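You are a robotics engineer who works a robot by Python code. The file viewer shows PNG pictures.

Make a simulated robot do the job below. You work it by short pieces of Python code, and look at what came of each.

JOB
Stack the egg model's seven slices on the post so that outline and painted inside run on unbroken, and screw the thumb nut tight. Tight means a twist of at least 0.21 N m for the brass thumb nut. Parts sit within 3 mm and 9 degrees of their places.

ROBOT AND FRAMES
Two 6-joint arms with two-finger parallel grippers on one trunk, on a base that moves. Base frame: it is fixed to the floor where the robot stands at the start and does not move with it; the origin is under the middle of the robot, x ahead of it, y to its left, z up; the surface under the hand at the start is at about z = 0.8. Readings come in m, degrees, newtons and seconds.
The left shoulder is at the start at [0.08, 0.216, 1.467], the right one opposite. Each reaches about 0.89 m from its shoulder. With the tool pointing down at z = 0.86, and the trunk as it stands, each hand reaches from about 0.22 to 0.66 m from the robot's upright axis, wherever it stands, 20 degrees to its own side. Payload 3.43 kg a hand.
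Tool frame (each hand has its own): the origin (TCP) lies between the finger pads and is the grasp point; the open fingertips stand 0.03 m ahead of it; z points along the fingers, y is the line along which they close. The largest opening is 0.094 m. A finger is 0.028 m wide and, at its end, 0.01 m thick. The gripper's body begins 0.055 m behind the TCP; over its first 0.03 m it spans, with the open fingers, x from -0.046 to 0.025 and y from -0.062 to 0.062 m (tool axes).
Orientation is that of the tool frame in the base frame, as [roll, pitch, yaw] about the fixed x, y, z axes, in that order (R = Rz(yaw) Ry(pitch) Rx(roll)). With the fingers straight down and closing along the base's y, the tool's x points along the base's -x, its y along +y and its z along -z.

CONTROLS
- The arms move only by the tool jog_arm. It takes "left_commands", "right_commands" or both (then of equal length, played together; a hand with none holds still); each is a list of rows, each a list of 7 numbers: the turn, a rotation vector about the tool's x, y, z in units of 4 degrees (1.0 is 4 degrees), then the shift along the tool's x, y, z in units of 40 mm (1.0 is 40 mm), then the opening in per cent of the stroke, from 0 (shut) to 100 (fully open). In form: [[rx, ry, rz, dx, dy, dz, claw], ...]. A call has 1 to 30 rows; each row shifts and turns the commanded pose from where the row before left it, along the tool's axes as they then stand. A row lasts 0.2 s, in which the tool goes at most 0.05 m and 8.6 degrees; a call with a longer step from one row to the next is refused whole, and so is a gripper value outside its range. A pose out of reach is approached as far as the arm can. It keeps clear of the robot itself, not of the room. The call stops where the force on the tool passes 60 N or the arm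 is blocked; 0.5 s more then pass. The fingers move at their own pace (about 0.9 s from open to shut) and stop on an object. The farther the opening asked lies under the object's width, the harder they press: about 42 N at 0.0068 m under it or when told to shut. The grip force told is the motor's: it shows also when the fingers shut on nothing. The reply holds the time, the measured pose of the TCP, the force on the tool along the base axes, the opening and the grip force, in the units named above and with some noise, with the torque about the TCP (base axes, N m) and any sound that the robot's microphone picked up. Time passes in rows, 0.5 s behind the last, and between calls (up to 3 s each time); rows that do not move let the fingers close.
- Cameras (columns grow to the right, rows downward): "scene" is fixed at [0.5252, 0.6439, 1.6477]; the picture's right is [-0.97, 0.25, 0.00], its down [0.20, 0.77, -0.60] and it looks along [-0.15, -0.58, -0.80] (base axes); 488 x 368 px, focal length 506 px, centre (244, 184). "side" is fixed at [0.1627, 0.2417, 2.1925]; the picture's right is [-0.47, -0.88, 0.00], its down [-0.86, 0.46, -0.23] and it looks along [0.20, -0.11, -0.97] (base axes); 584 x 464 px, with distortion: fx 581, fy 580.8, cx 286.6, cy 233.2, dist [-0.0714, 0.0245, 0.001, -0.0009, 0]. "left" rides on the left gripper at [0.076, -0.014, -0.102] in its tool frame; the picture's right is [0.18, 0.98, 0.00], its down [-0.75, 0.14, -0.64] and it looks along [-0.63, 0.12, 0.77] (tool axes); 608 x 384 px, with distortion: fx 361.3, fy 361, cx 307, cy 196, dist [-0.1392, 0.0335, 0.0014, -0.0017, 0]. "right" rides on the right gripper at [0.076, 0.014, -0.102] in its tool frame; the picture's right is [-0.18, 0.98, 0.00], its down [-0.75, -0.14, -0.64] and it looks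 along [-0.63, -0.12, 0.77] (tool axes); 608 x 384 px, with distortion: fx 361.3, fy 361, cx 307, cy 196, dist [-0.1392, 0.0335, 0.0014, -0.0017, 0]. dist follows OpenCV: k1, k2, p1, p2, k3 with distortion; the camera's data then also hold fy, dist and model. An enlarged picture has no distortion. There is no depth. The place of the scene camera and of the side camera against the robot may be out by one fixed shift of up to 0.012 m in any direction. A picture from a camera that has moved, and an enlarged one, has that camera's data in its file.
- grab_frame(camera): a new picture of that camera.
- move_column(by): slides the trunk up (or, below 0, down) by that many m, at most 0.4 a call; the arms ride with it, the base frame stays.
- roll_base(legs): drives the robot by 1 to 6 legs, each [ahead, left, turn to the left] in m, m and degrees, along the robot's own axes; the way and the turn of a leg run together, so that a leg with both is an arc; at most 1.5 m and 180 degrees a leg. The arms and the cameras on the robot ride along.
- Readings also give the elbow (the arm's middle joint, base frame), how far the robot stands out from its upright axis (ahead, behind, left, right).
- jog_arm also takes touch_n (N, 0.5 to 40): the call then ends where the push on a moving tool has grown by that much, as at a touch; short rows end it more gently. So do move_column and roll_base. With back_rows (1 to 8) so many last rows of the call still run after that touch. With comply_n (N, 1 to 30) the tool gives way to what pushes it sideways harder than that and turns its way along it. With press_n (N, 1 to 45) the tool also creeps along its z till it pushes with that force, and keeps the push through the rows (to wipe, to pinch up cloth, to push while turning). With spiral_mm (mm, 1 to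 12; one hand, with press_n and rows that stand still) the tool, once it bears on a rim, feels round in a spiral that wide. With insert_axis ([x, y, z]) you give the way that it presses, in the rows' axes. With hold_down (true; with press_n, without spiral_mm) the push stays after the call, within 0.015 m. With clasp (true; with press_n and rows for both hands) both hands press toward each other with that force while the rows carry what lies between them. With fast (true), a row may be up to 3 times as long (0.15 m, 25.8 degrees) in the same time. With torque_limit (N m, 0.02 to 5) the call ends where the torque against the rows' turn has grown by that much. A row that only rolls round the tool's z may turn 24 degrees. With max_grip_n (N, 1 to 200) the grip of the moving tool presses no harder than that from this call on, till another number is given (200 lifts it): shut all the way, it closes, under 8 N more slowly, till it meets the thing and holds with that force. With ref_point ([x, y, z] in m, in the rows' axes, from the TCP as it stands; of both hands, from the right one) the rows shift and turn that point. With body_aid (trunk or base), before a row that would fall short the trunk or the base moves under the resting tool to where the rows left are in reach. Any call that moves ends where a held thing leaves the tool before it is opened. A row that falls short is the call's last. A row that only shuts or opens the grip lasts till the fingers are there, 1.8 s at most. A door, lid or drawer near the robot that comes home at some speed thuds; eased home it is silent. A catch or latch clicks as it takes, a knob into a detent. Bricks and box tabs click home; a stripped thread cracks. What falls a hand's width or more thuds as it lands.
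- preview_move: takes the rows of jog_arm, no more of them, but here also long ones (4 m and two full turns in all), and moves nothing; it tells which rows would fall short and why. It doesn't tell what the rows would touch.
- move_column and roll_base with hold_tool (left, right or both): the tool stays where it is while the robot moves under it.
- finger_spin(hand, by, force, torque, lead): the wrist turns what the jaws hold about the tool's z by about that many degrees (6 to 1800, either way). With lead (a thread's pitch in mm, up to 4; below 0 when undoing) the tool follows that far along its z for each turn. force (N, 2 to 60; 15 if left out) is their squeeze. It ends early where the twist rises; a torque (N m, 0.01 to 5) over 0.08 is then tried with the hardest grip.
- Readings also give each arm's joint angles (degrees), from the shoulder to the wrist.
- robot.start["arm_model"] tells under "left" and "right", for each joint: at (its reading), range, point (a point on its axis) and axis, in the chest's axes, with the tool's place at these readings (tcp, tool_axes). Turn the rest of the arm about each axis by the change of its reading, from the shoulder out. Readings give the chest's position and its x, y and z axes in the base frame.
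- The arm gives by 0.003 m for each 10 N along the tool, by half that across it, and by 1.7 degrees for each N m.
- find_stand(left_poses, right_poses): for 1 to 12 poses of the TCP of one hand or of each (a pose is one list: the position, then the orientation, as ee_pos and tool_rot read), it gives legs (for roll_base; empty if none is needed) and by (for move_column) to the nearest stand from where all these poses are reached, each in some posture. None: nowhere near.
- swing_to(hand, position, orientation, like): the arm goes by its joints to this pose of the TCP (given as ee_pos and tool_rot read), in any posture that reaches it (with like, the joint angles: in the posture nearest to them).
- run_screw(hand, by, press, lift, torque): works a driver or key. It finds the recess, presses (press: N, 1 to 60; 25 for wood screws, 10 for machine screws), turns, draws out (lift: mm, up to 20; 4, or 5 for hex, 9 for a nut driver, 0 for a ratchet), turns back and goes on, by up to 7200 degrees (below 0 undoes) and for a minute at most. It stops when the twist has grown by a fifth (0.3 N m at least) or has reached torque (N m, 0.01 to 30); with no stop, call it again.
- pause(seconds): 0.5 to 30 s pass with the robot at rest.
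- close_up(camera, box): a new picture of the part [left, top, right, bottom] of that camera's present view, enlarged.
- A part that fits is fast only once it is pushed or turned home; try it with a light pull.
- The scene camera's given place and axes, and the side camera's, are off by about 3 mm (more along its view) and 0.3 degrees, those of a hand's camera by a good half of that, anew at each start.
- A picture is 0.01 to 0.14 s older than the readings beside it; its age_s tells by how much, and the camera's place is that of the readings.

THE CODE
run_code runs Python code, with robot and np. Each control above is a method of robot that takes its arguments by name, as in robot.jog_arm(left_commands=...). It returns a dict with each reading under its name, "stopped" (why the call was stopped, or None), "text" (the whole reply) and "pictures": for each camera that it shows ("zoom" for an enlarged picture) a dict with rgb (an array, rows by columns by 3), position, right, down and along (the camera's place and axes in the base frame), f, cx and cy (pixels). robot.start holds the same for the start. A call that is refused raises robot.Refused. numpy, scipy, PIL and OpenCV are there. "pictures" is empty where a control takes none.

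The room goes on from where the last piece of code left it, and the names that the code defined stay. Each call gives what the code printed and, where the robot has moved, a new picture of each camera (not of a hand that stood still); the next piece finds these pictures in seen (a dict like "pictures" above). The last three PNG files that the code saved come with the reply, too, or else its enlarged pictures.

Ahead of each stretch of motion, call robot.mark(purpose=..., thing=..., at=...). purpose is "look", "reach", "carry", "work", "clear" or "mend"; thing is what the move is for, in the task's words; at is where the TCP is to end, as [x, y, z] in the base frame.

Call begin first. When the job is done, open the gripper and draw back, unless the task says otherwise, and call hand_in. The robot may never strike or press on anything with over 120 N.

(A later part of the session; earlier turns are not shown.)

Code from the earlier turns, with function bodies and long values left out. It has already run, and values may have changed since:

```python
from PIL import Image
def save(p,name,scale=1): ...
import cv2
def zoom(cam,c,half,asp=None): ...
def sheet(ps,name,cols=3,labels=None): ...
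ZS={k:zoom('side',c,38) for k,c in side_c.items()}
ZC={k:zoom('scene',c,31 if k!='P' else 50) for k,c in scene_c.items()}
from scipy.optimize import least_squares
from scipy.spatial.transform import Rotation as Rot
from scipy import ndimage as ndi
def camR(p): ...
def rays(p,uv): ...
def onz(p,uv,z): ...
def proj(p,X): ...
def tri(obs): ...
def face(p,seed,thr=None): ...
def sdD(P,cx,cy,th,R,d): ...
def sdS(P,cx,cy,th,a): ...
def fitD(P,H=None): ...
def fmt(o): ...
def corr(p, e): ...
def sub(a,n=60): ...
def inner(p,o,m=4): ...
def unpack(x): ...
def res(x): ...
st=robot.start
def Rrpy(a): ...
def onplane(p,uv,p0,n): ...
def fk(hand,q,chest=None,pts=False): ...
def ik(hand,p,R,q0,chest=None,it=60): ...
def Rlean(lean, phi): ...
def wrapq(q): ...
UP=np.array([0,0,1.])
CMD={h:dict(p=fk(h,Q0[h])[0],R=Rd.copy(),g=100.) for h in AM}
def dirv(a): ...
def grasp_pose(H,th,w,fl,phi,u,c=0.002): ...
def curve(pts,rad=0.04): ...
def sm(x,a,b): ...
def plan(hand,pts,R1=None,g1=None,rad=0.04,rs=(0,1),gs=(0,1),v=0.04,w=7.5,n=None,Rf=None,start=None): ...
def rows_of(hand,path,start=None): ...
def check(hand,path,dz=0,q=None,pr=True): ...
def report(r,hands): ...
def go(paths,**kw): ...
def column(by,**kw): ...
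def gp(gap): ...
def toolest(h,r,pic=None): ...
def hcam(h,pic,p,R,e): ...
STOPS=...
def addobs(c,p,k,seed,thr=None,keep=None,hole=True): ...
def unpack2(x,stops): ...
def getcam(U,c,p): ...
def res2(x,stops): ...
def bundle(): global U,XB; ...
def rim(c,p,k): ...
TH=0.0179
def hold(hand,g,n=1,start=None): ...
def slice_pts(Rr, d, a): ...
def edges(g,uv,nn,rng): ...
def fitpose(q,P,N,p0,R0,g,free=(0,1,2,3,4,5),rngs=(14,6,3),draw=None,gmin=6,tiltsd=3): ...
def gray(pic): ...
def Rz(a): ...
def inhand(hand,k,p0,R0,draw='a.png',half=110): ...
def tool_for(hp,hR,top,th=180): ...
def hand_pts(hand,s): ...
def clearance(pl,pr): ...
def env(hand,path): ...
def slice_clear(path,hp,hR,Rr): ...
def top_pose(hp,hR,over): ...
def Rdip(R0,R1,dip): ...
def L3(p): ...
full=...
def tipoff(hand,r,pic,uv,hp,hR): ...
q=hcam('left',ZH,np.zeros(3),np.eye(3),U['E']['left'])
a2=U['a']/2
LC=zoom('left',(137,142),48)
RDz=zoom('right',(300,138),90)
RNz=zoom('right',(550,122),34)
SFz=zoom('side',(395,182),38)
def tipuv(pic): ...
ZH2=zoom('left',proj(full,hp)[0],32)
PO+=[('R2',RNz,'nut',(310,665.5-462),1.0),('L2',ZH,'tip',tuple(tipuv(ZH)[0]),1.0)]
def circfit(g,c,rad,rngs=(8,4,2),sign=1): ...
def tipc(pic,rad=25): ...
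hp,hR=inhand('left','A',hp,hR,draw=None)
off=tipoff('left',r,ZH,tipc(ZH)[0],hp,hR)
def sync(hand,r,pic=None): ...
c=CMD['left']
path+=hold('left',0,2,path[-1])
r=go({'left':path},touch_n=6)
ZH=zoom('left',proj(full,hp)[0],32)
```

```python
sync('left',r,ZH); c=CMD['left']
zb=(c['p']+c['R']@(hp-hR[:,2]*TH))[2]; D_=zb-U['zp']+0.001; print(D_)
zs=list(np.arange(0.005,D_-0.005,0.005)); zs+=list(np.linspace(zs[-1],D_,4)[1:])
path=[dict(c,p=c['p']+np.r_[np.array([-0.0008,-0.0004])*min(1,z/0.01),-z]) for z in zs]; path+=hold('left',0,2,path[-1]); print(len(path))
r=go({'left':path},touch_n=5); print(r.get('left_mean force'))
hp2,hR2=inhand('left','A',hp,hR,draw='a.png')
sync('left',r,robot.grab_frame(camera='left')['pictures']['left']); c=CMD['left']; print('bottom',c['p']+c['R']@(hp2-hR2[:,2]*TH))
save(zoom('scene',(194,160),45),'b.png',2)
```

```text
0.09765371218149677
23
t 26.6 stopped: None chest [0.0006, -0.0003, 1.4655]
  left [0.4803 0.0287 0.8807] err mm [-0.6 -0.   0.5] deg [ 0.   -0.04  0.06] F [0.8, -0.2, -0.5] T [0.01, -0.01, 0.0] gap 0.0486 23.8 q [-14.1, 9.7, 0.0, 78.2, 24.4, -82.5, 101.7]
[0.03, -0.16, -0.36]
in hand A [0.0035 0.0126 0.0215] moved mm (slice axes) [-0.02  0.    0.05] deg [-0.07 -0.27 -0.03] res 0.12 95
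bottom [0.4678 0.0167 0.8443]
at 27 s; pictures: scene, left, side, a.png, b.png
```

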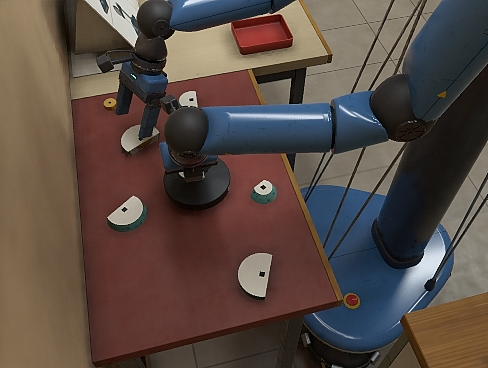

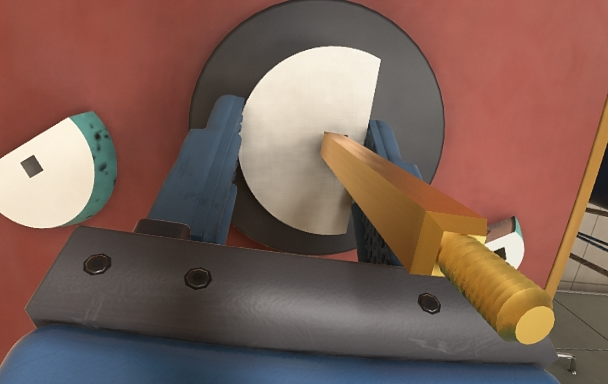

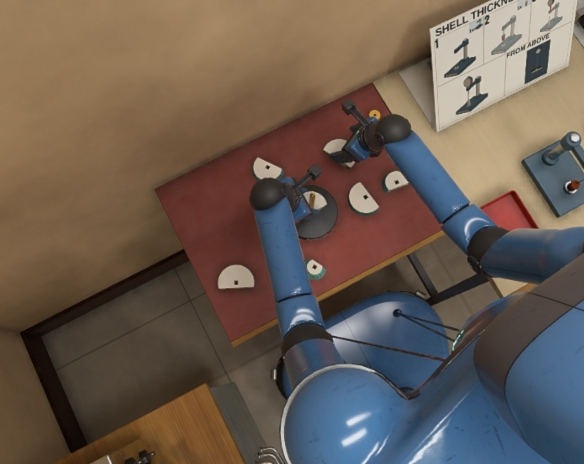

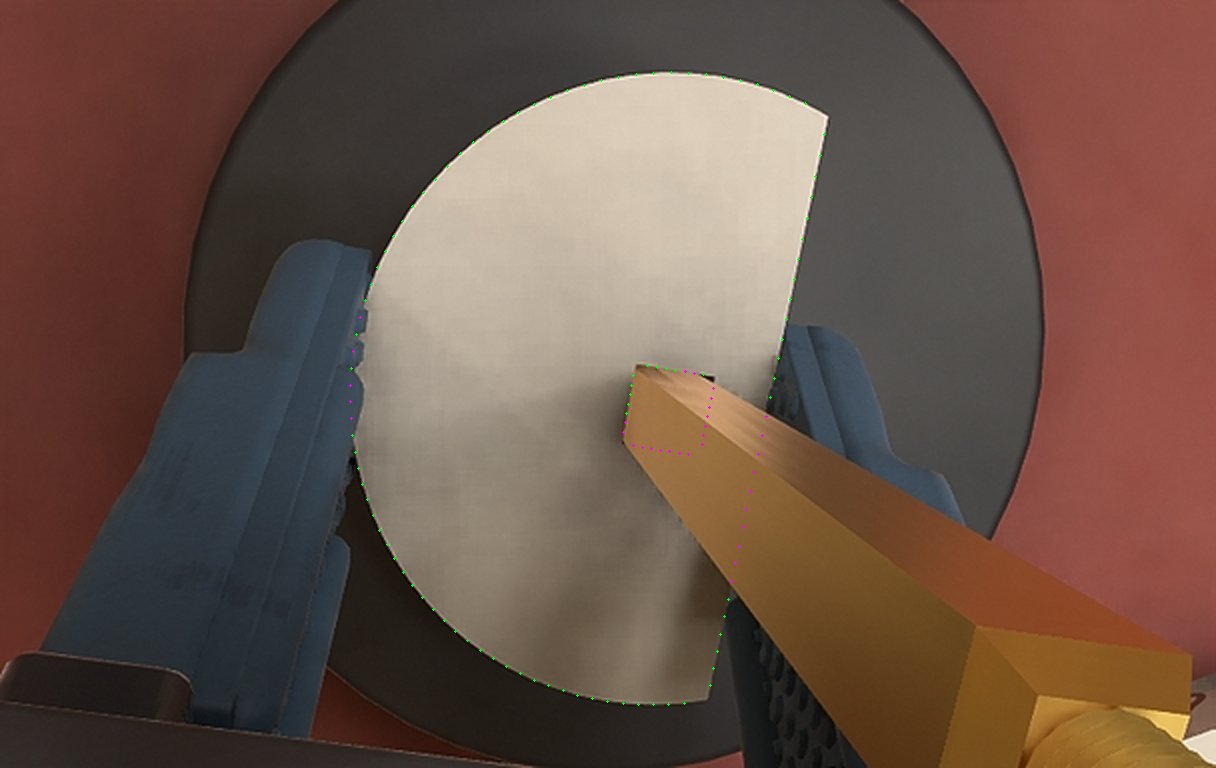

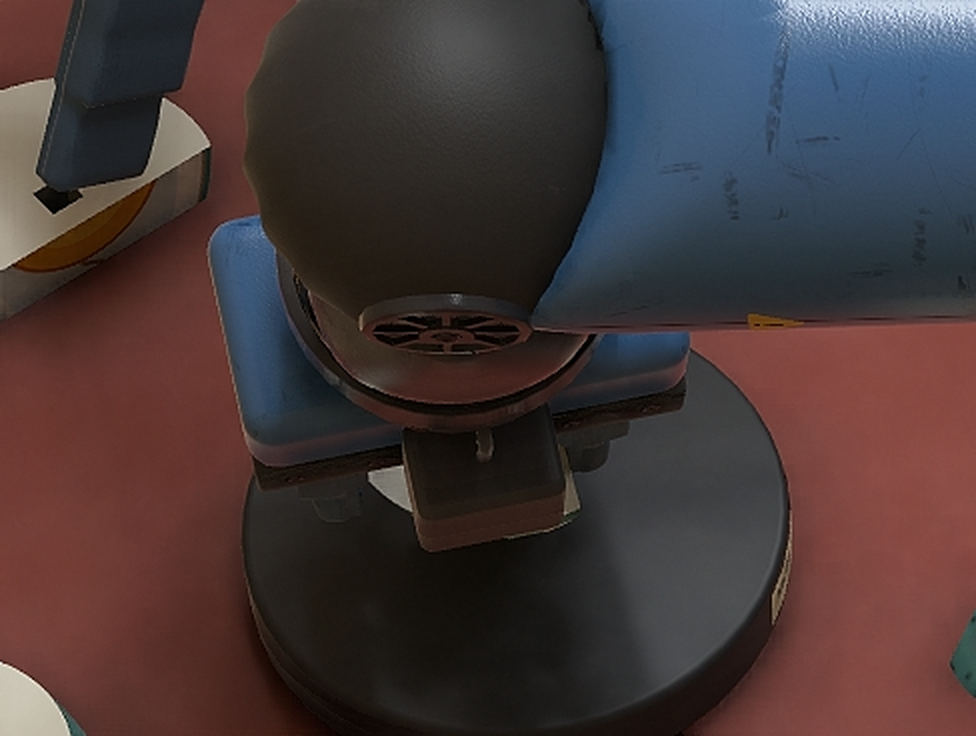

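```python
c=CMD['left']; path=[dict(c,p=c['p']-UP*z) for z in (0.001,0.002,0.003,0.004)]
r=go({'left':path},touch_n=3); print(r['text'])
hp2,hR2=inhand('left','A',hp,hR,draw=None)
pl=robot.grab_frame(camera='left')['pictures']['left']
sync('left',r,pl); c=CMD['left']; print('bottom',c['p']+c['R']@(hp2-hR2[:,2]*TH))
ZT3=zoom('left',(535,325),45); save(ZT3,'a.png',1); STOPS['L3']=('left',c['p'],c['R'])
```

```text
t 27.7 stopped: stopped in row 3 (left hand): the force on the tool changed by as much as was asked; the commanded pose now lies on the row's line, as far along as the tool got chest [0.0004, -0.0002, 1.4655]
  left [0.4805 0.0288 0.8806] err mm [-0.1 -0.1  4.4] deg [-0.03  0.08 -0.03] F [0.5, -0.1, 0.9] T [-0.02, -0.06, -0.02] gap 0.0486 24.8 q [-14.0, 9.8, 0.0, 78.1, 24.5, -82.4, 101.6]
time_s: 27.7
left_ee_pos: [0.4805, 0.0288, 0.8806]
left_tool_rot: [179.8, -25.0, -90.3]
left_contact_force: [0.5, -0.1, 0.9]
left_wrist_torque: [-0.02, -0.06, -0.02]
left_finger_gap: 0.0486
left_grasp_force: 24.8
left_joint angles: [-14.0, 9.8, 0.0, 78.1, 24.5, -82.4, 101.6]
left_elbow: [0.1738, 0.1898, 1.1161]
right_ee_pos: [0.5617, -0.1384, 0.8771]
right_tool_rot: [-179.9, -24.9, 26.5]
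right_contact_force: [-0.3, 0.5, -1.0]
right_wrist_torque: [-0.05, 0.01, 0.01]
right_finger_gap: 0.0769
right_grasp_force: 0.0
right_joint angles: [-5.4, 8.6, 0.0, 79.2, 9.8, -64.8, 156.5]
right_elbow: [0.1686, -0.206, 1.1121]
left joints allow a turn about the tool's z of: [270.0, -70.0]
trunk travel left (down, up): [-0.797, 0.043]
robot x, y, heading: [0.004, 0.0027, -0.1]
stands out: [0.612, 0.332, 0.304, 0.305]
chest position: [0.0004, -0.0002, 1.4655]
chest axes: [[1.0, 0.0, -0.0001], [0.0, 1.0, 0.0], [0.0001, 0.0, 1.0]]
stopped in row 3 (left hand): the force on the tool changed by as much as was asked; the commanded pose now lies on the row's line, as far along as the tool got
in hand A [0.0035 0.0126 0.0215] moved mm (slice axes) [0.01 0.02 0.03] deg [-0.14 -0.01 -0.01] res 0.03 91
bottom [0.4683 0.0169 0.8443]
at 28 s; pictures: scene, side, a.png
```

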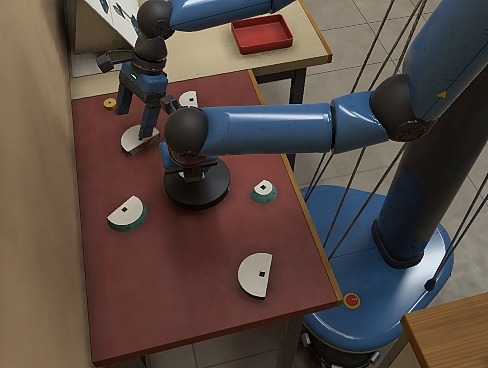

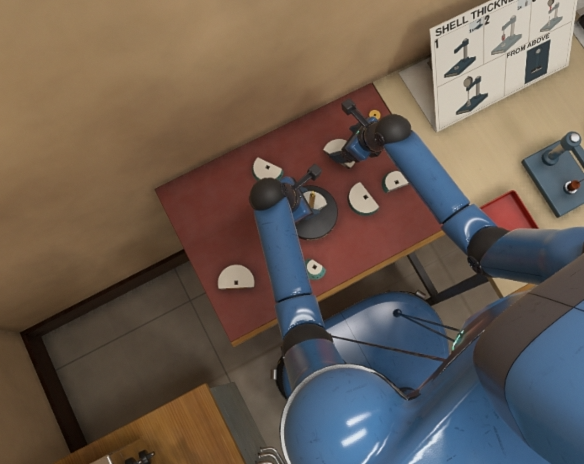

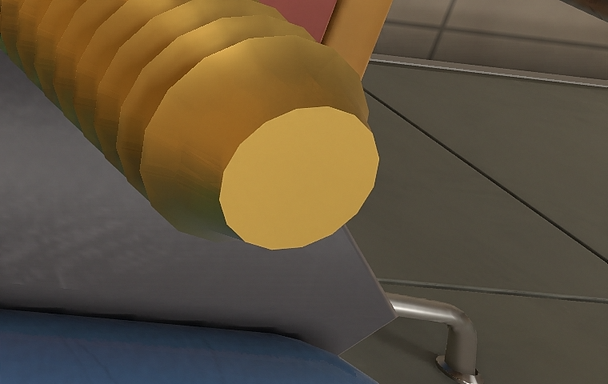

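```python
PO.append(('L3',ZT3,'tip',(299.5,178),1.5)); ZSEAT=0.8441
def gpose(k,fl,phi=25,u=0.011,c=0.0025,w=None):
    s=U['S'][k]; p,R=grasp_pose(np.r_[s[:2],U['zt']-TH],s[2],(w or s[3])+0.012,fl,phi,u,c=c)
    return p,R,R.T@(np.r_[s[:2],U['zt']]-p),R.T@Rz(s[2])
pB,RB,_,_=gpose('B',90)
c=CMD['left']; op=hold('left',gp(0.066),2)
path=op+plan('left',[c['p']+[0,0.05,0.05],pB+[0.01,-0.04,0.07],pB+UP*0.045],RB,gp(0.078),rad=0.05,rs=(0.25,1),gs=(0,0.3),start=op[-1],v=0.035)
check('left',path); env('left',path); tx=robot.preview_move(left_commands=rows_of('left',path))['text']; print(tx)
assert tx.startswith('every')
robot.mark(purpose='clear',thing='first egg slice; on toward the third',at=L3(path[-1]['p']))
r=go({'left':path})
LB=zoom('left',(305,138),92); STOPS['L4']=('left',)+toolest('left',r,LB)[:2]; sync('left',r,LB); save(LB,'a.png')
save(zoom('scene',(194,160),45),'b.png',2)
```

```text
left 12 margins [33, 33, 31, 27, 23, 18, 15, 13, 10, 9, 9, 10] q [  18.    6.    0.   82.   19. -105.   49.]
left post clearance 0.0057 max x 0.549
every row is in reach
t 31.0 stopped: None chest [0.0004, -0.0001, 1.4655]
  left [0.4153 0.259  0.8783] err mm [-1.8 -0.  -0.3] deg [-0.3  -0.16  0.45] F [0.5, 0.7, -0.2] T [0.0, 0.01, 0.01] gap 0.0787 0.1 q [18.3, 6.1, 0.0, 82.4, 19.0, -105.4, 49.1]
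at 31 s; pictures: scene, left, side, a.png, b.png
```

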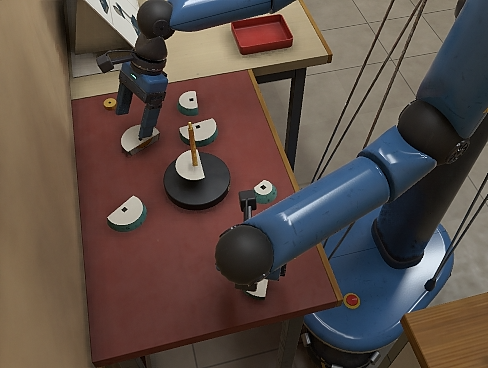

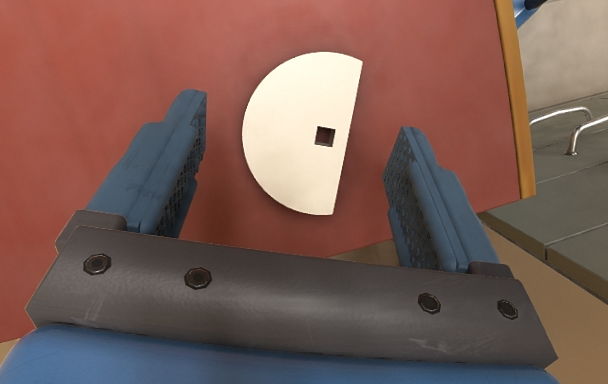

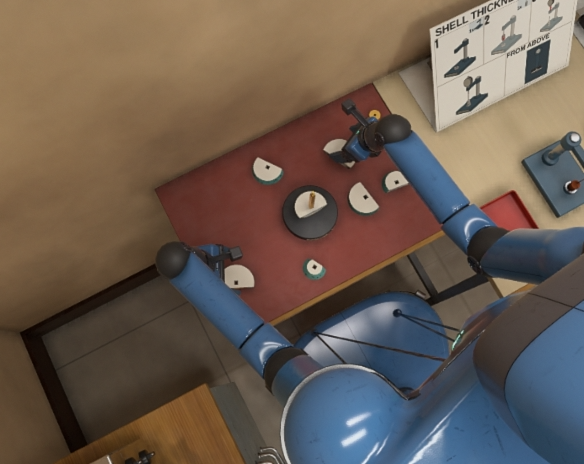

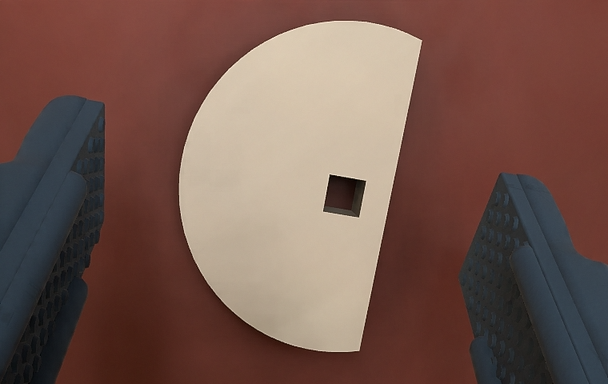

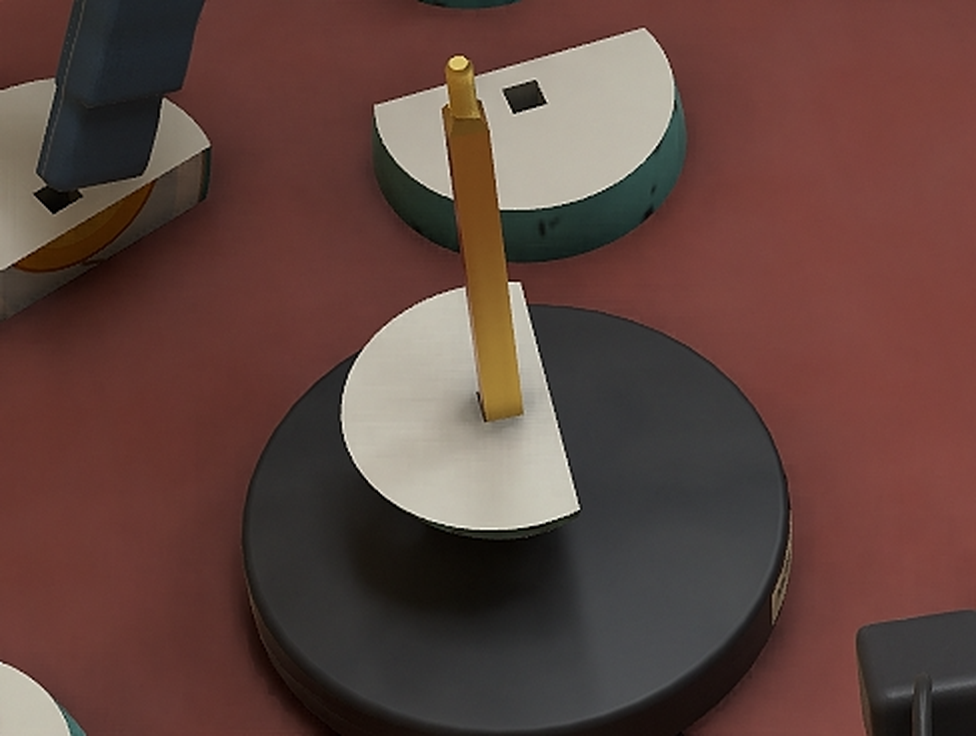

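```python
addobs('L4',LB,'B',(260,180),thr=115); bundle(); POST=U['S']['P'][:2].copy()
def stacktop(k,z,draw=None,cam='scene'):
    q0=getcam(U,cam,st['pictures'][cam]); pic=zoom(cam,proj(q0,np.r_[POST,z])[0],31 if cam=='scene' else 38); q=getcam(U,cam,pic)
    P,N=slice_pts(U['S'][k][3],U['d'],U['a']); g=np.asarray(pic['rgb']).astype(float).min(axis=2)
    p,R,e,n=fitpose(q,P[:100],N[:100],np.r_[POST,z],Rz(180),g,free=(0,2,5),draw=draw,rngs=(10,5,3))
    print('stack top',k,p,'yaw',np.degrees(Rot.from_matrix(R@Rz(180).T).as_rotvec())[2].round(2),e,n); return p
stacktop('A',ZSEAT+TH)
def pick(hand,k,fl,name,gap=None,**kw):
    p,R,hp0,hR0=gpose(k,fl,**kw)
    robot.mark(purpose='reach',thing=name,at=L3(p))
    path=plan(hand,[p],R,gp(gap or (kw.get('w') or U['S'][k][3])+0.012+0.013),v=0.012); path+=hold(hand,0,3,path[-1]); check(hand,path)
    r=go({hand:path},max_grip_n=25); print(r.get(hand+'_mean force'))
    hp,hR=inhand(hand,k,hp0,hR0); sync(hand,r,robot.grab_frame(camera=hand)['pictures'][hand])
    return r,hp,hR
sync('right',r,robot.grab_frame(camera='right')['pictures']['right'])
r,hp,hR=pick('right','D',-90,'second egg slice')
pt,Rt=top_pose(hp,hR,0.004); c=CMD['right']
pathR=plan('right',[c['p']+UP*0.06,pt+[0.035,-0.055,0.02],pt+UP*0.016,pt],Rt,rad=[0.05,0.05,0.015],rs=(0.05,0.8),v=0.03)
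check('right',pathR); env('right',pathR); slice_clear(pathR,hp,hR,0.043); print(clearance([CMD['left']],pathR),robot.preview_move(right_commands=rows_of('right',pathR))['text'])
```

```text
A [ 0.5843  0.2585 31.5518  0.0379]
B [  0.3983   0.255  154.8306   0.0427]
C [  0.6193   0.0553 -55.0338   0.0353]
D [  0.5638  -0.1188 116.3603   0.0424]
E [  0.4379  -0.122  -82.7543   0.0403]
F [  0.4356  -0.2083 174.0372   0.0282]
G [  0.3439   0.072  -60.9794   0.0183]
P [  0.4681   0.017  179.9131   0.0276]
{'zt': 0.8159, 'zp': 0.8452, 'd': 0.012, 'a': 0.0098, 'ztip': 0.9806, 'sh': [0.0046, -0.0041, -0.0087], 'nut': [0.6185, -0.2535, 0.8096], 'wx': 0.0134, 'fz': 0.0296} cost 145.1 sd post [0.0002 0.0002] 0.0005822569579627483 0.0005613668547897101
scene [-0.0002 -0.0021 -0.0024] [ 0.6037  0.0825 -0.0489]
side [0.001  0.0013 0.0008] [0.0327 0.0764 0.0037]
left [0.0006 0.0017 0.0007] [ 0.0218 -0.0934  0.0972]
right [ 0.001  -0.0004  0.0011] [-0.2998 -0.1997  0.0829]
L0 [-0.31 -0.42 -0.15]; R0 [-0.53 -0.05 -0.05]; L1 [0.11 0.27 0.19]; R1 [-0.18  0.02 -0.47]; L2 [ 0.22  0.21 -0.19]; R2 [ 0.47 -0.36 -0.08]; L3 [-0.07 -0.15 -0.02]; L4 [0.26 0.48 0.8 ]; finger res [-1.   1.2 -0.5  3.  -0.3  1.6 -0.1  0.1  2.9  0.8  1.2  2.1 -1.8 -1.7 -1.2 -1.7  3.1  1.1 -1.7 -1.5 -1.1 -0.8]
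stack top A [0.4685 0.017  0.8625] yaw -0.24 0.01321442927285895 95
right 9 margins [16, 16, 16, 16, 17, 17, 17, 17, 17] q [ -6.  10.   0.  69.  10. -56. 155.]
t 34.1 stopped: None chest [0.0004, -0.0001, 1.4655]
  right [ 0.5607 -0.1377  0.8332] err mm [ 0.4 -0.2 -0.2] deg [ 0.04 -0.09  0.24] F [0.2, 0.9, 1.2] T [0.07, 0.03, 0.0] gap 0.0535 24.4 q [-5.4, 9.9, 0.0, 69.2, 10.7, -56.0, 154.6]
[-0.38, 0.16, 0.76]
in hand D [ 0.0032 -0.0151  0.0216] moved mm (slice axes) [-0.13 -0.57 -0.74] deg [-0.14  0.38 -0.05] res 0.2 118
right 14 margins [17, 19, 26, 32, 35, 30, 26, 21, 16, 11, 8, 9, 11, 12] q [ -18.   13.    0.   99.   24. -103.  116.]
right post clearance 0.0066 max x 0.613
slice rim-to-post, height over tip (mm) [(123, -174), (122, -155), (115, -128), (105, -105), (94, -85), (82, -67), (69, -50), (57, -31), (45, -12), (27, 8), (3, 21), (-26, 21), (-42, 13), (-43, 4)]
0.1862 every row is in reach
at 34 s; pictures: scene, right, side, a.png
```

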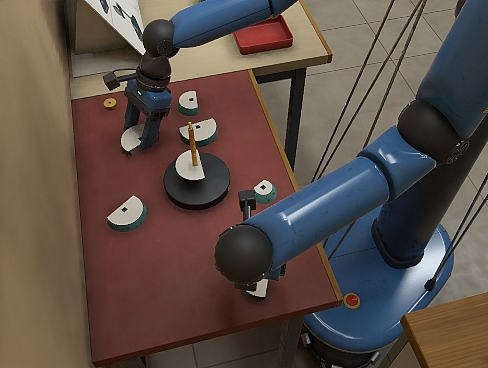

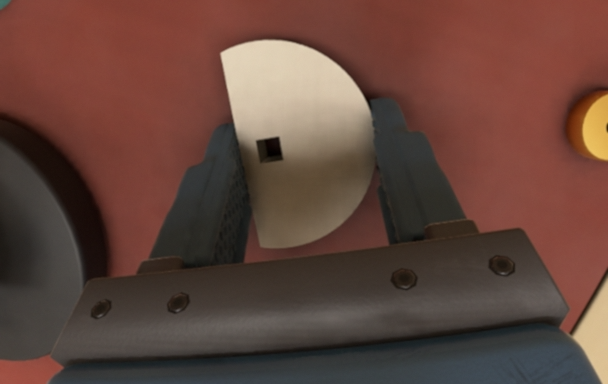

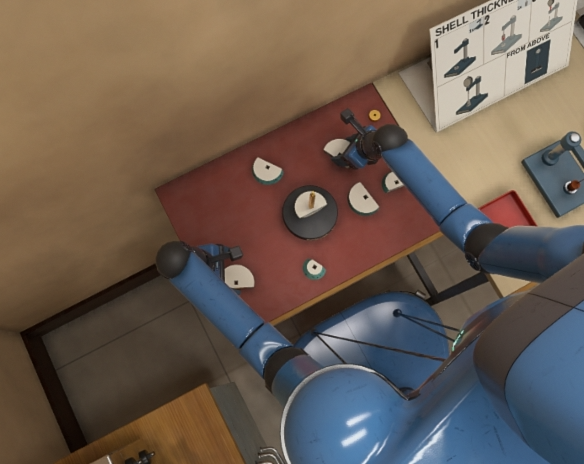

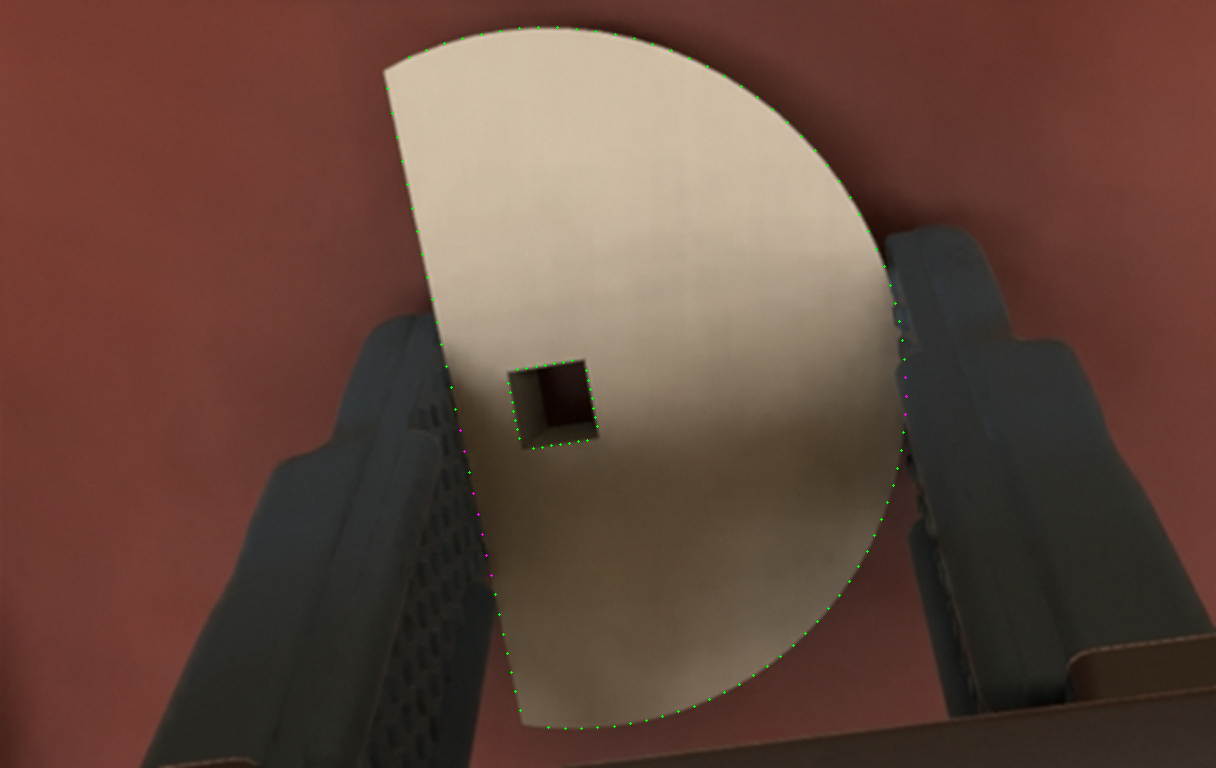

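```python
TH=0.0175; TOP=0.8622
def overpost(hand,k,path,hp,hR,name):
    pe,_=tool_for(hp,hR,np.r_[POST,TOP+TH]); robot.mark(purpose='carry',thing=name,at=L3(pe))
    r=go({hand:path}); hp,hR=inhand(hand,k,hp,hR,draw=None)
    full=hcam(hand,st['pictures'][hand],np.zeros(3),np.eye(3),U['E'][hand])
    Z=zoom(hand,proj(full,hp)[0],32); sync(hand,r,Z)
    im=cv2.resize(np.asarray(Z['rgb']).astype(np.uint8),None,fx=2,fy=2,interpolation=cv2.INTER_CUBIC); off=None
    try:
        c,rad=tipc(Z); print(c,rad); off=tipoff(hand,r,Z,c,hp,hR); cv2.circle(im,(int(c[0]*2),int(c[1]*2)),int(rad*2),(0,255,0),1)
    except Exception as e: print('no tip',e)
    Image.fromarray(im).save('a.png')
    return r,hp,hR,Z,off
r,hp,hR,ZH,off=overpost('right','D',pathR,hp,hR,'second egg slice')
```

```text
t 37.4 stopped: None chest [0.0006, -0.0004, 1.4655]
  right [0.4868 0.0045 1.0206] err mm [ 3.5 -0.5 -0. ] deg [-0.06  0.43 -0.48] F [0.0, -0.6, -0.9] T [-0.03, 0.01, 0.0] gap 0.0535 24.1 q [-18.3, 13.6, 0.0, 98.4, 24.4, -103.1, 116.3]
in hand D [ 0.0031 -0.015   0.0217] moved mm (slice axes) [-0.    0.04 -0.16] deg [ 0.05 -0.11  0.08] res 0.21 104
[355.3948 158.5545] 19.870250529075168
tip [0.4703 0.0168 0.9806] hole bottom [0.4708 0.0168 0.985 ] off mm [-0.48 -0.04 -4.42] slice rot [-0.08  0.55 -0.34]
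at 37 s; pictures: scene, right, side, a.png
```

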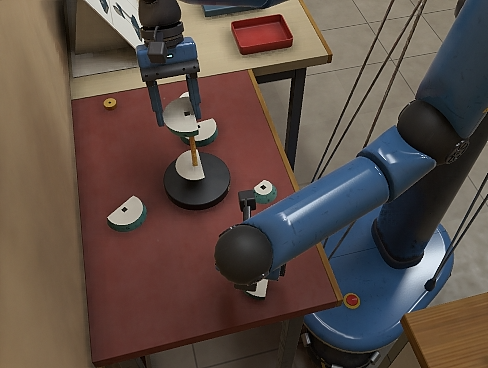

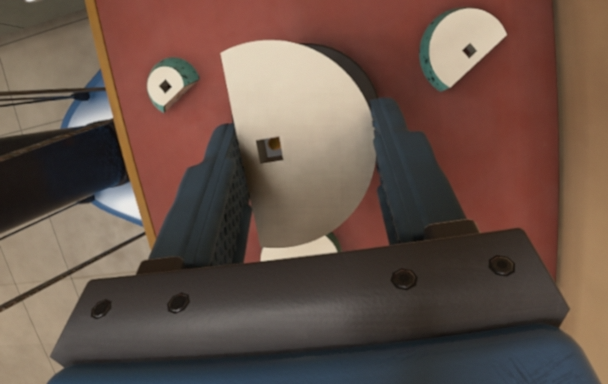

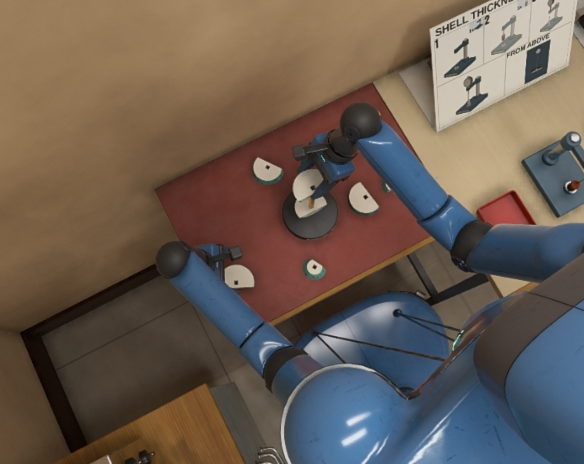

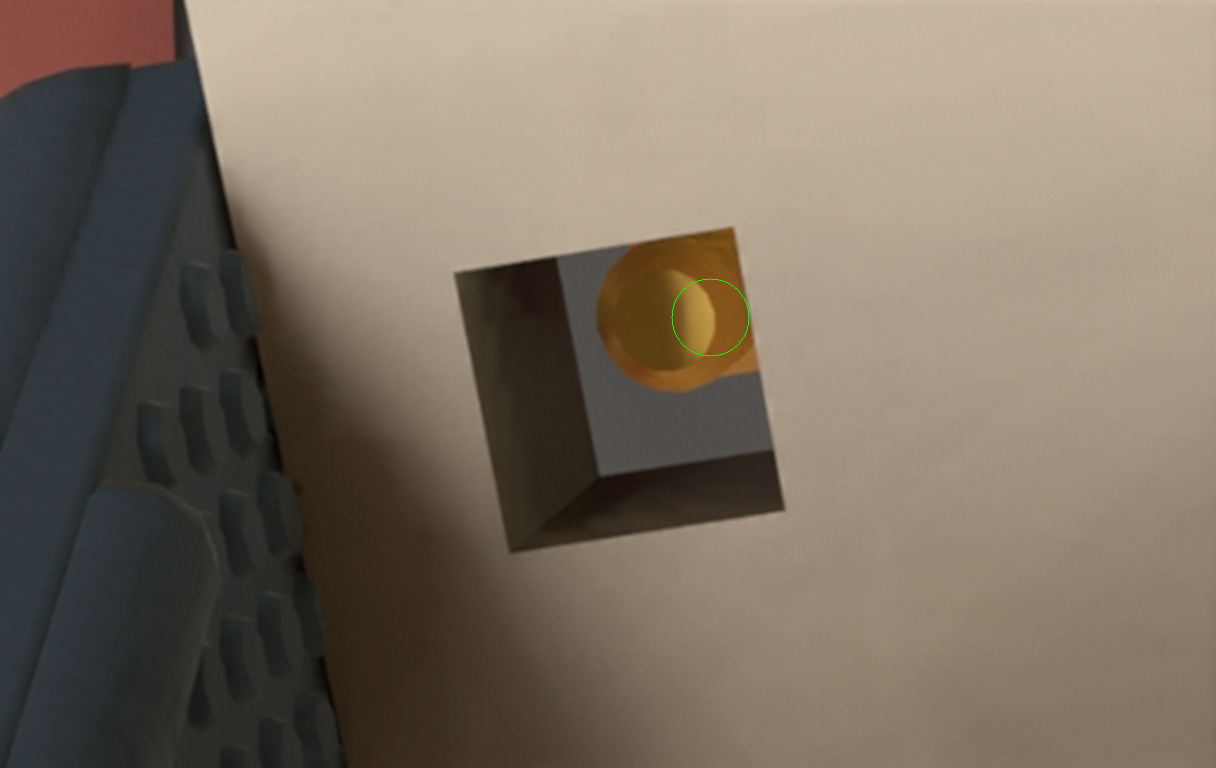

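```python
def thread_on(hand,k,off,hp,hR,depth=0.034):
    c=CMD[hand]; hb=hp-hR[:,2]*TH; b0=c['p']+c['R']@hb; R1=Rz(180)@hR.T; rv=Rot.from_matrix(c['R'].T@R1).as_rotvec()
    zs=[.0015,.004,.008,.012,.016,.019,.022,.026,.030,.034]; zs=[z for z in zs if z<depth-0.001]+[depth]; path=[]
    for i,z in enumerate(zs):
        f_=.7 if i==0 else 1; R=c['R']@Rot.from_rotvec(rv*min(1,(i+1)/3)).as_matrix()
        path.append(dict(p=b0+np.r_[off[:2]*f_,-z]-R@hb,R=R,g=0))
    path+=hold(hand,0,2,path[-1]); r=go({hand:path},touch_n=6); print('mean F',r.get(hand+'_mean force'))
    hp2,hR2=inhand(hand,k,hp,hR,draw=None)
    full=hcam(hand,st['pictures'][hand],np.zeros(3),np.eye(3),U['E'][hand])
    Z=zoom(hand,proj(full,hp)[0],32); sync(hand,r,Z); save(Z,'b.png',1)
    return r,hp2,hR2,Z
def slide_down(hand,k,hp,hR,dxy):
    c=CMD[hand]; zb=(c['p']+c['R']@(hp-hR[:,2]*TH))[2]; D_=zb-TOP
    zs=list(np.arange(0.005,D_-0.004,0.005)); z0=zs[-1] if zs else 0
    zs+=list(np.linspace(z0,D_-0.001,3)[1:])+[D_+x for x in (0.0005,0.002,0.0035,0.005)]
    path=[dict(c,p=c['p']+np.r_[np.array(dxy)*min(1,z/0.01),-z]) for z in zs]
    r=go({hand:path},touch_n=4); print(len(path),'rows')
    hp2,hR2=inhand(hand,k,hp,hR,draw='a.png'); sync(hand,r,robot.grab_frame(camera=hand)['pictures'][hand]); c=CMD[hand]
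    print('bottom',c['p']+c['R']@(hp2-hR2[:,2]*TH),'seat',TOP); return r
def ease(r,hand):
    F=np.array(r[hand+'_mean force'][:2]); return np.where(abs(F)>0.7,np.sign(F)*0.0003+F*0.0002,0)
off=tipoff('right',r,ZH,(664/2,319/2),hp,hR)
r,hp,hR,ZH=thread_on('right','D',off,hp,hR)
if r['stopped'] is None and np.abs(r['right_mean force']).max()<4:
    r=slide_down('right','D',hp,hR,ease(r,'right'))
```

```text
tip [0.4685 0.017  0.9806] hole bottom [0.4708 0.0168 0.985 ] off mm [-2.32  0.19 -4.42] slice rot [-0.08  0.55 -0.34]
t 39.9 stopped: None chest [0.0005, -0.0002, 1.4655]
  right [0.4835 0.0061 0.9874] err mm [-0.1  1.   0.6] deg [-0.11 -0.18  0.27] F [0.3, 0.5, -0.6] T [-0.01, -0.01, 0.01] gap 0.0535 24.2 q [-18.5, 11.7, 0.0, 94.7, 23.7, -97.5, 113.3]
mean F [0.52, 0.0, -0.89]
in hand D [ 0.0031 -0.015   0.0216] moved mm (slice axes) [-0.    0.03  0.12] deg [-0.07 -0.22 -0.11] res 0.22 109
t 45.0 stopped: stopped in row 23 (right hand): the force on the tool changed by as much as was asked; the commanded pose now lies on the row's line, as far along as the tool got chest [0.0005, -0.0003, 1.4655]
  right [0.4836 0.0055 0.898 ] err mm [ 0.9 -0.1  5. ] deg [ 0.18 -0.08 -0.05] F [-0.7, 0.1, 1.2] T [0.04, 0.03, -0.01] gap 0.0535 24.5 q [-18.4, 11.3, 0.0, 79.2, 23.9, -82.9, 106.8]
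23 rows
in hand D [ 0.0031 -0.0151  0.0216] moved mm (slice axes) [ 0.01 -0.02  0.01] deg [0.   0.06 0.  ] res 0.15 95
bottom [0.4685 0.0174 0.8621] seat 0.8622
at 45 s; pictures: scene, right, side, b.png, a.png
```

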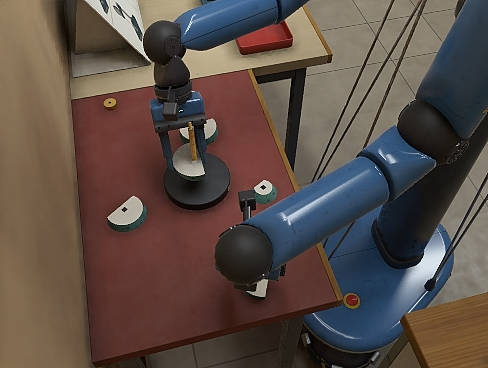

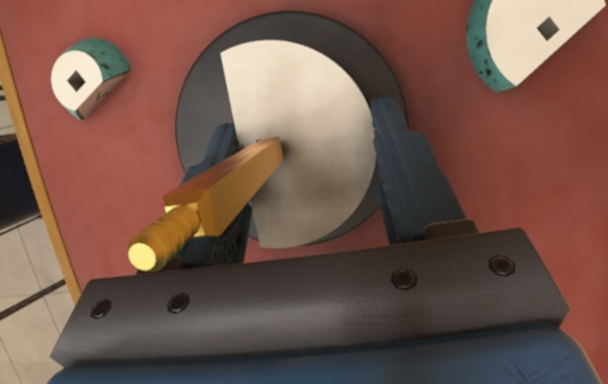

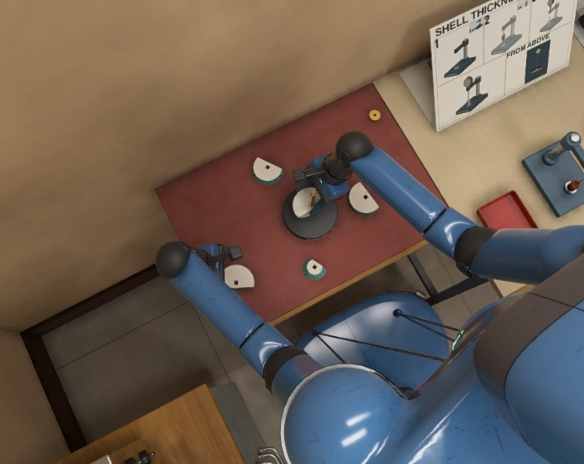

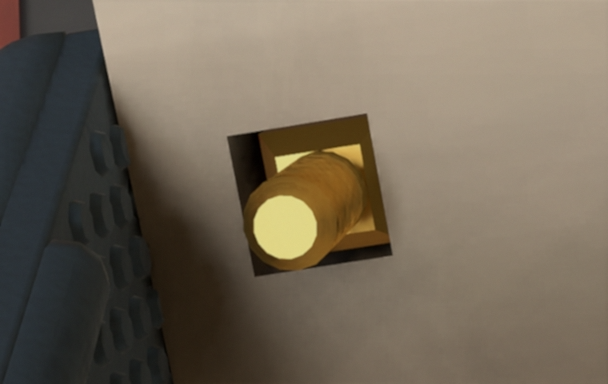

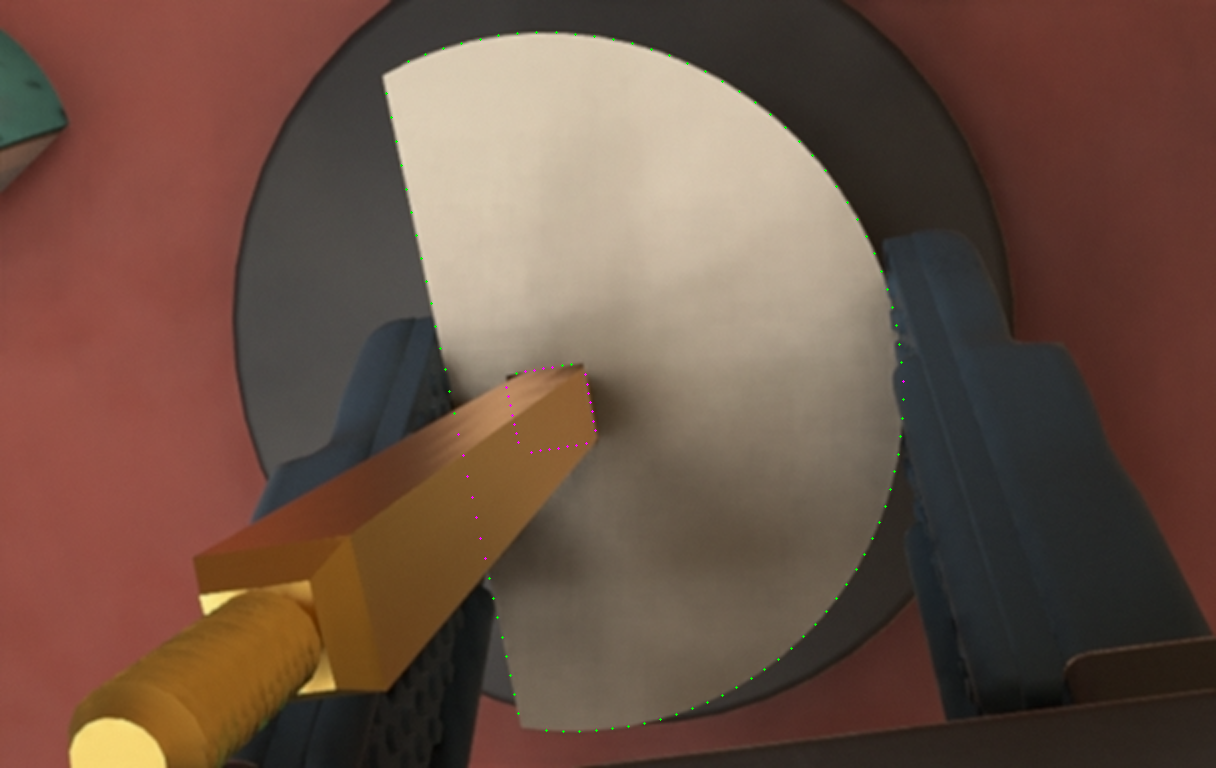

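```python
TOP+=TH
kwE=dict(phi=15,u=0.012,w=0.0423)
pE,RE,_,_=gpose('E',-90,**kwE); hovE=pE+[0,-0.015,0.045]
c=CMD['right']; op=hold('right',gp(0.070),2)
path=op+plan('right',[c['p']+[0,-0.05,0.03],hovE+[0.01,0.01,0.025],hovE],RE,gp(0.076),rad=0.05,rs=(0.3,1),gs=(0,0.3),start=op[-1],v=0.03)
check('right',path); env('right',path); tx=robot.preview_move(right_commands=rows_of('right',path))['text']; print(tx)
def stackclear(hand,path):
    out=[]
    for s in path:
        g=s['g']/100*0.047; P=np.array([[x,sg*(g+y),z] for x in(-.014,0,.014) for sg in(1,-1) for y in(0,.013) for z in(.03,.015,0,-.02)])@s['R'].T+s['p']
        out.append(round(np.maximum(sdD(P,POST[0],POST[1],np.pi,0.043,0.012),P[:,2]-TOP).min()*1e3))
    print('finger-stack mm',out); return min(out)
sc_=stackclear('right',path)
_,_,hb0,hbR=gpose('B',90); pt,Rt=top_pose(hb0,hbR,0.02)
cl=clearance([dict(p=pt-UP*z,R=Rt,g=80) for z in np.linspace(0,0.125,12)],path[-1:]); print(cl)
if tx.startswith('every') and cl>0.025 and sc_>=5:
    robot.mark(purpose='clear',thing='second egg slice; on toward the fourth',at=L3(path[-1]['p']))
    r=go({'right':path}); sync('right',r,robot.grab_frame(camera='right')['pictures']['right'])
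    stacktop('D',TOP)
    r,hp,hR=pick('left','B',90,'third egg slice',w=0.043)
    pt,Rt=top_pose(hp,hR,0.004); c=CMD['left']
    pathL=plan('left',[c['p']+[0.005,-0.01,0.05],pt+[-0.012,0.07,0.02],pt+UP*0.016,pt],Rt,rad=[0.05,0.05,0.015],rs=(0.03,0.5),v=0.035)
    check('left',pathL); env('left',pathL); slice_clear(pathL,hp,hR,0.043); print(clearance(pathL,[CMD['right']]),robot.preview_move(left_commands=rows_of('left',pathL))['text'])
```

```text
right 19 margins [32, 32, 31, 28, 25, 21, 19, 16, 14, 13, 11, 10, 9, 9, 9, 9, 10, 10, 11] q [ -14.   12.    0.   77.    2. -104.    7.]
right post clearance 0.0051 max x 0.563
every row is in reach
finger-stack mm [7, 7, 8, 10, 15, 19, 19, 18, 16, 14, 12, 9, 13, 20, 29, 35, 40, 42, 43]
0.0431
t 49.7 stopped: None chest [0.0004, -0.0001, 1.4655]
  right [ 0.4407 -0.1205  0.8787] err mm [-2.   0.7  0.3] deg [-0.1  -0.01 -0.02] F [0.8, -0.7, -0.7] T [-0.07, -0.01, 0.0] gap 0.0763 0.1 q [-13.8, 11.6, 0.0, 77.7, 1.7, -104.2, 6.9]
stack top D [0.4682 0.017  0.8797] yaw 0.17 0.04537249612066478 95
left 9 margins [10, 12, 14, 16, 17, 18, 18, 18, 18] q [ 18.   8.   0.  72.  18. -97.  46.]
t 52.6 stopped: None chest [0.0004, -0.0002, 1.4655]
  left [0.416  0.2574 0.8344] err mm [-1.2 -1.4  0.6] deg [-0.   -0.    0.07] F [0.2, 0.2, 0.8] T [-0.01, -0.03, 0.0] gap 0.0541 24.6 q [18.0, 8.0, 0.0, 72.0, 18.1, -97.2, 46.5]
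[0.05, 0.1, 0.98]
in hand B [0.0023 0.0152 0.0217] moved mm (slice axes) [-0.3  -0.22 -0.8 ] deg [ 0.05  0.35 -0.04] res 0.04 128
left 12 margins [16, 13, 10, 9, 9, 8, 6, 4, 4, 6, 8, 10] q [ -14.   12.    0.  101.   25. -105.  112.]
left post clearance 0.0066 max x 0.552
slice rim-to-post, height over tip (mm) [(202, -171), (194, -149), (174, -119), (149, -93), (123, -69), (97, -44), (72, -20), (46, 4), (15, 19), (-19, 21), (-40, 15), (-43, 4)]
0.0667 every row is in reach
at 53 s; pictures: scene, right, left, side, a.png
```

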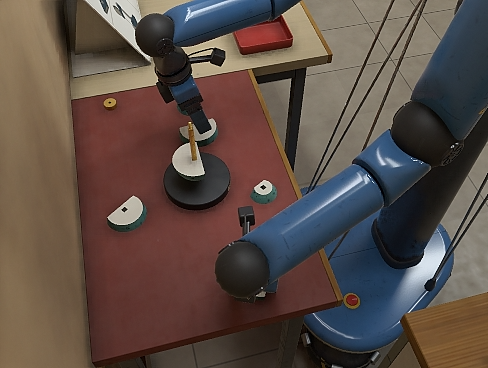

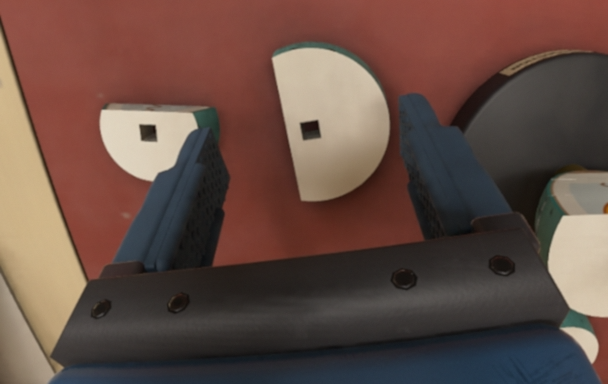

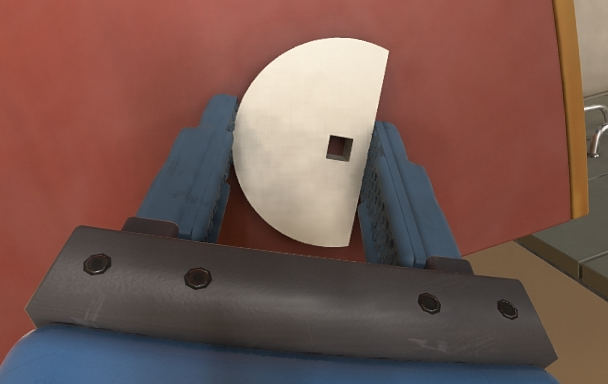

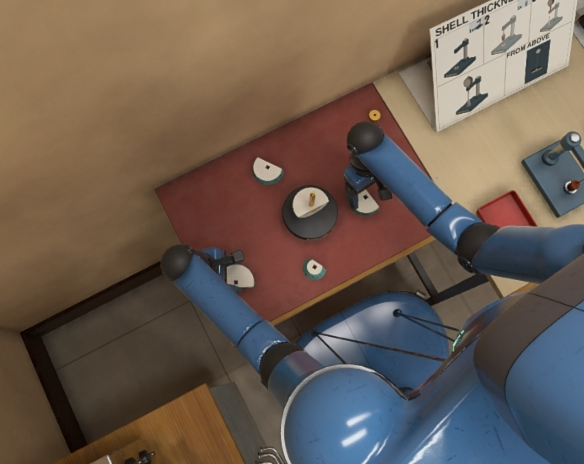

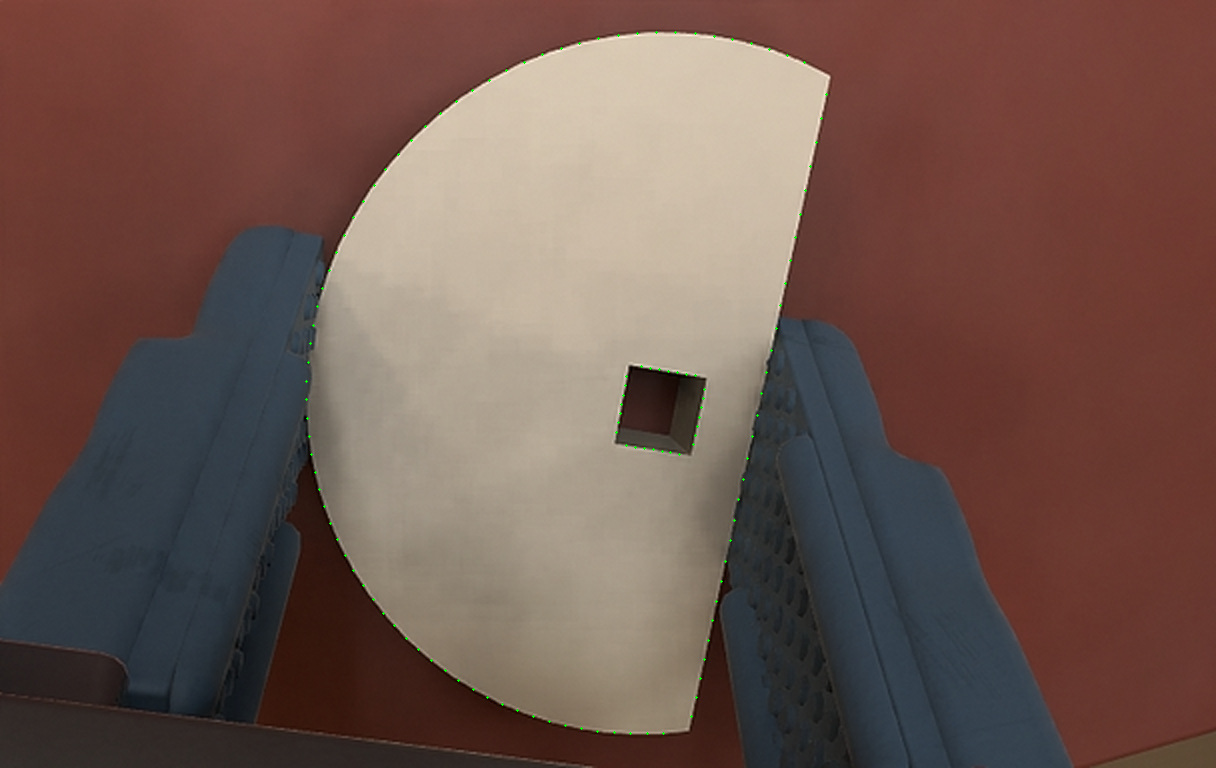

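```python
r,hp,hR,ZH,off=overpost('left','B',pathL,hp,hR,'third egg slice')
def flatview(q,c0,th,z0,z1,half=0.046,res=0.0001):
    t=dirv(th+90); ys=np.arange(-half,half,res); zs=np.arange(z1,z0,-res)
    X=(np.r_[c0,0]+dirv(th)*U['d'])[None,None]+ys[None,:,None]*t+zs[:,None,None]*UP
    uv=proj(q,X.reshape(-1,3)).reshape(len(zs),len(ys),2).astype(np.float32)-0.5
    return cv2.remap(np.asarray(q['rgb']).astype(np.uint8),uv[...,0],uv[...,1],cv2.INTER_CUBIC)
zs_=zoom('side',(311,205),38)
ims=[flatview(getcam(U,'side',ZS['B']),U['S']['B'][:2],U['S']['B'][2],U['zt']-TH,U['zt']),flatview(getcam(U,'scene',ZC['D']),U['S']['D'][:2],U['S']['D'][2],U['zt']-TH,U['zt']),flatview(getcam(U,'side',zs_),POST,180,0.83,0.885)]
Image.fromarray(np.clip(np.vstack(ims)*1.5,0,255).astype(np.uint8)).save('b.png')
```

```text
t 55.4 stopped: None chest [0.0006, 0.0002, 1.4655]
  left [0.4826 0.0288 1.0185] err mm [-0.8  0.6 -2.2] deg [-0.05  0.1  -0.06] F [0.7, -0.9, -1.1] T [-0.01, -0.02, 0.0] gap 0.0541 24.8 q [-14.0, 11.6, 0.0, 100.7, 25.1, -104.8, 112.2]
in hand B [0.0023 0.0152 0.0216] moved mm (slice axes) [ 0.01 -0.04  0.05] deg [-0.   -0.04  0.01] res 0.17 119
[263.8722 150.6774] 26.294228601143043
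tip [0.4675 0.0168 0.9806] hole bottom [0.4676 0.0178 0.9824] off mm [-0.17 -1.05 -1.81] slice rot [-0.02  0.07 -0.09]
at 55 s; pictures: scene, left, side, a.png, b.png
```

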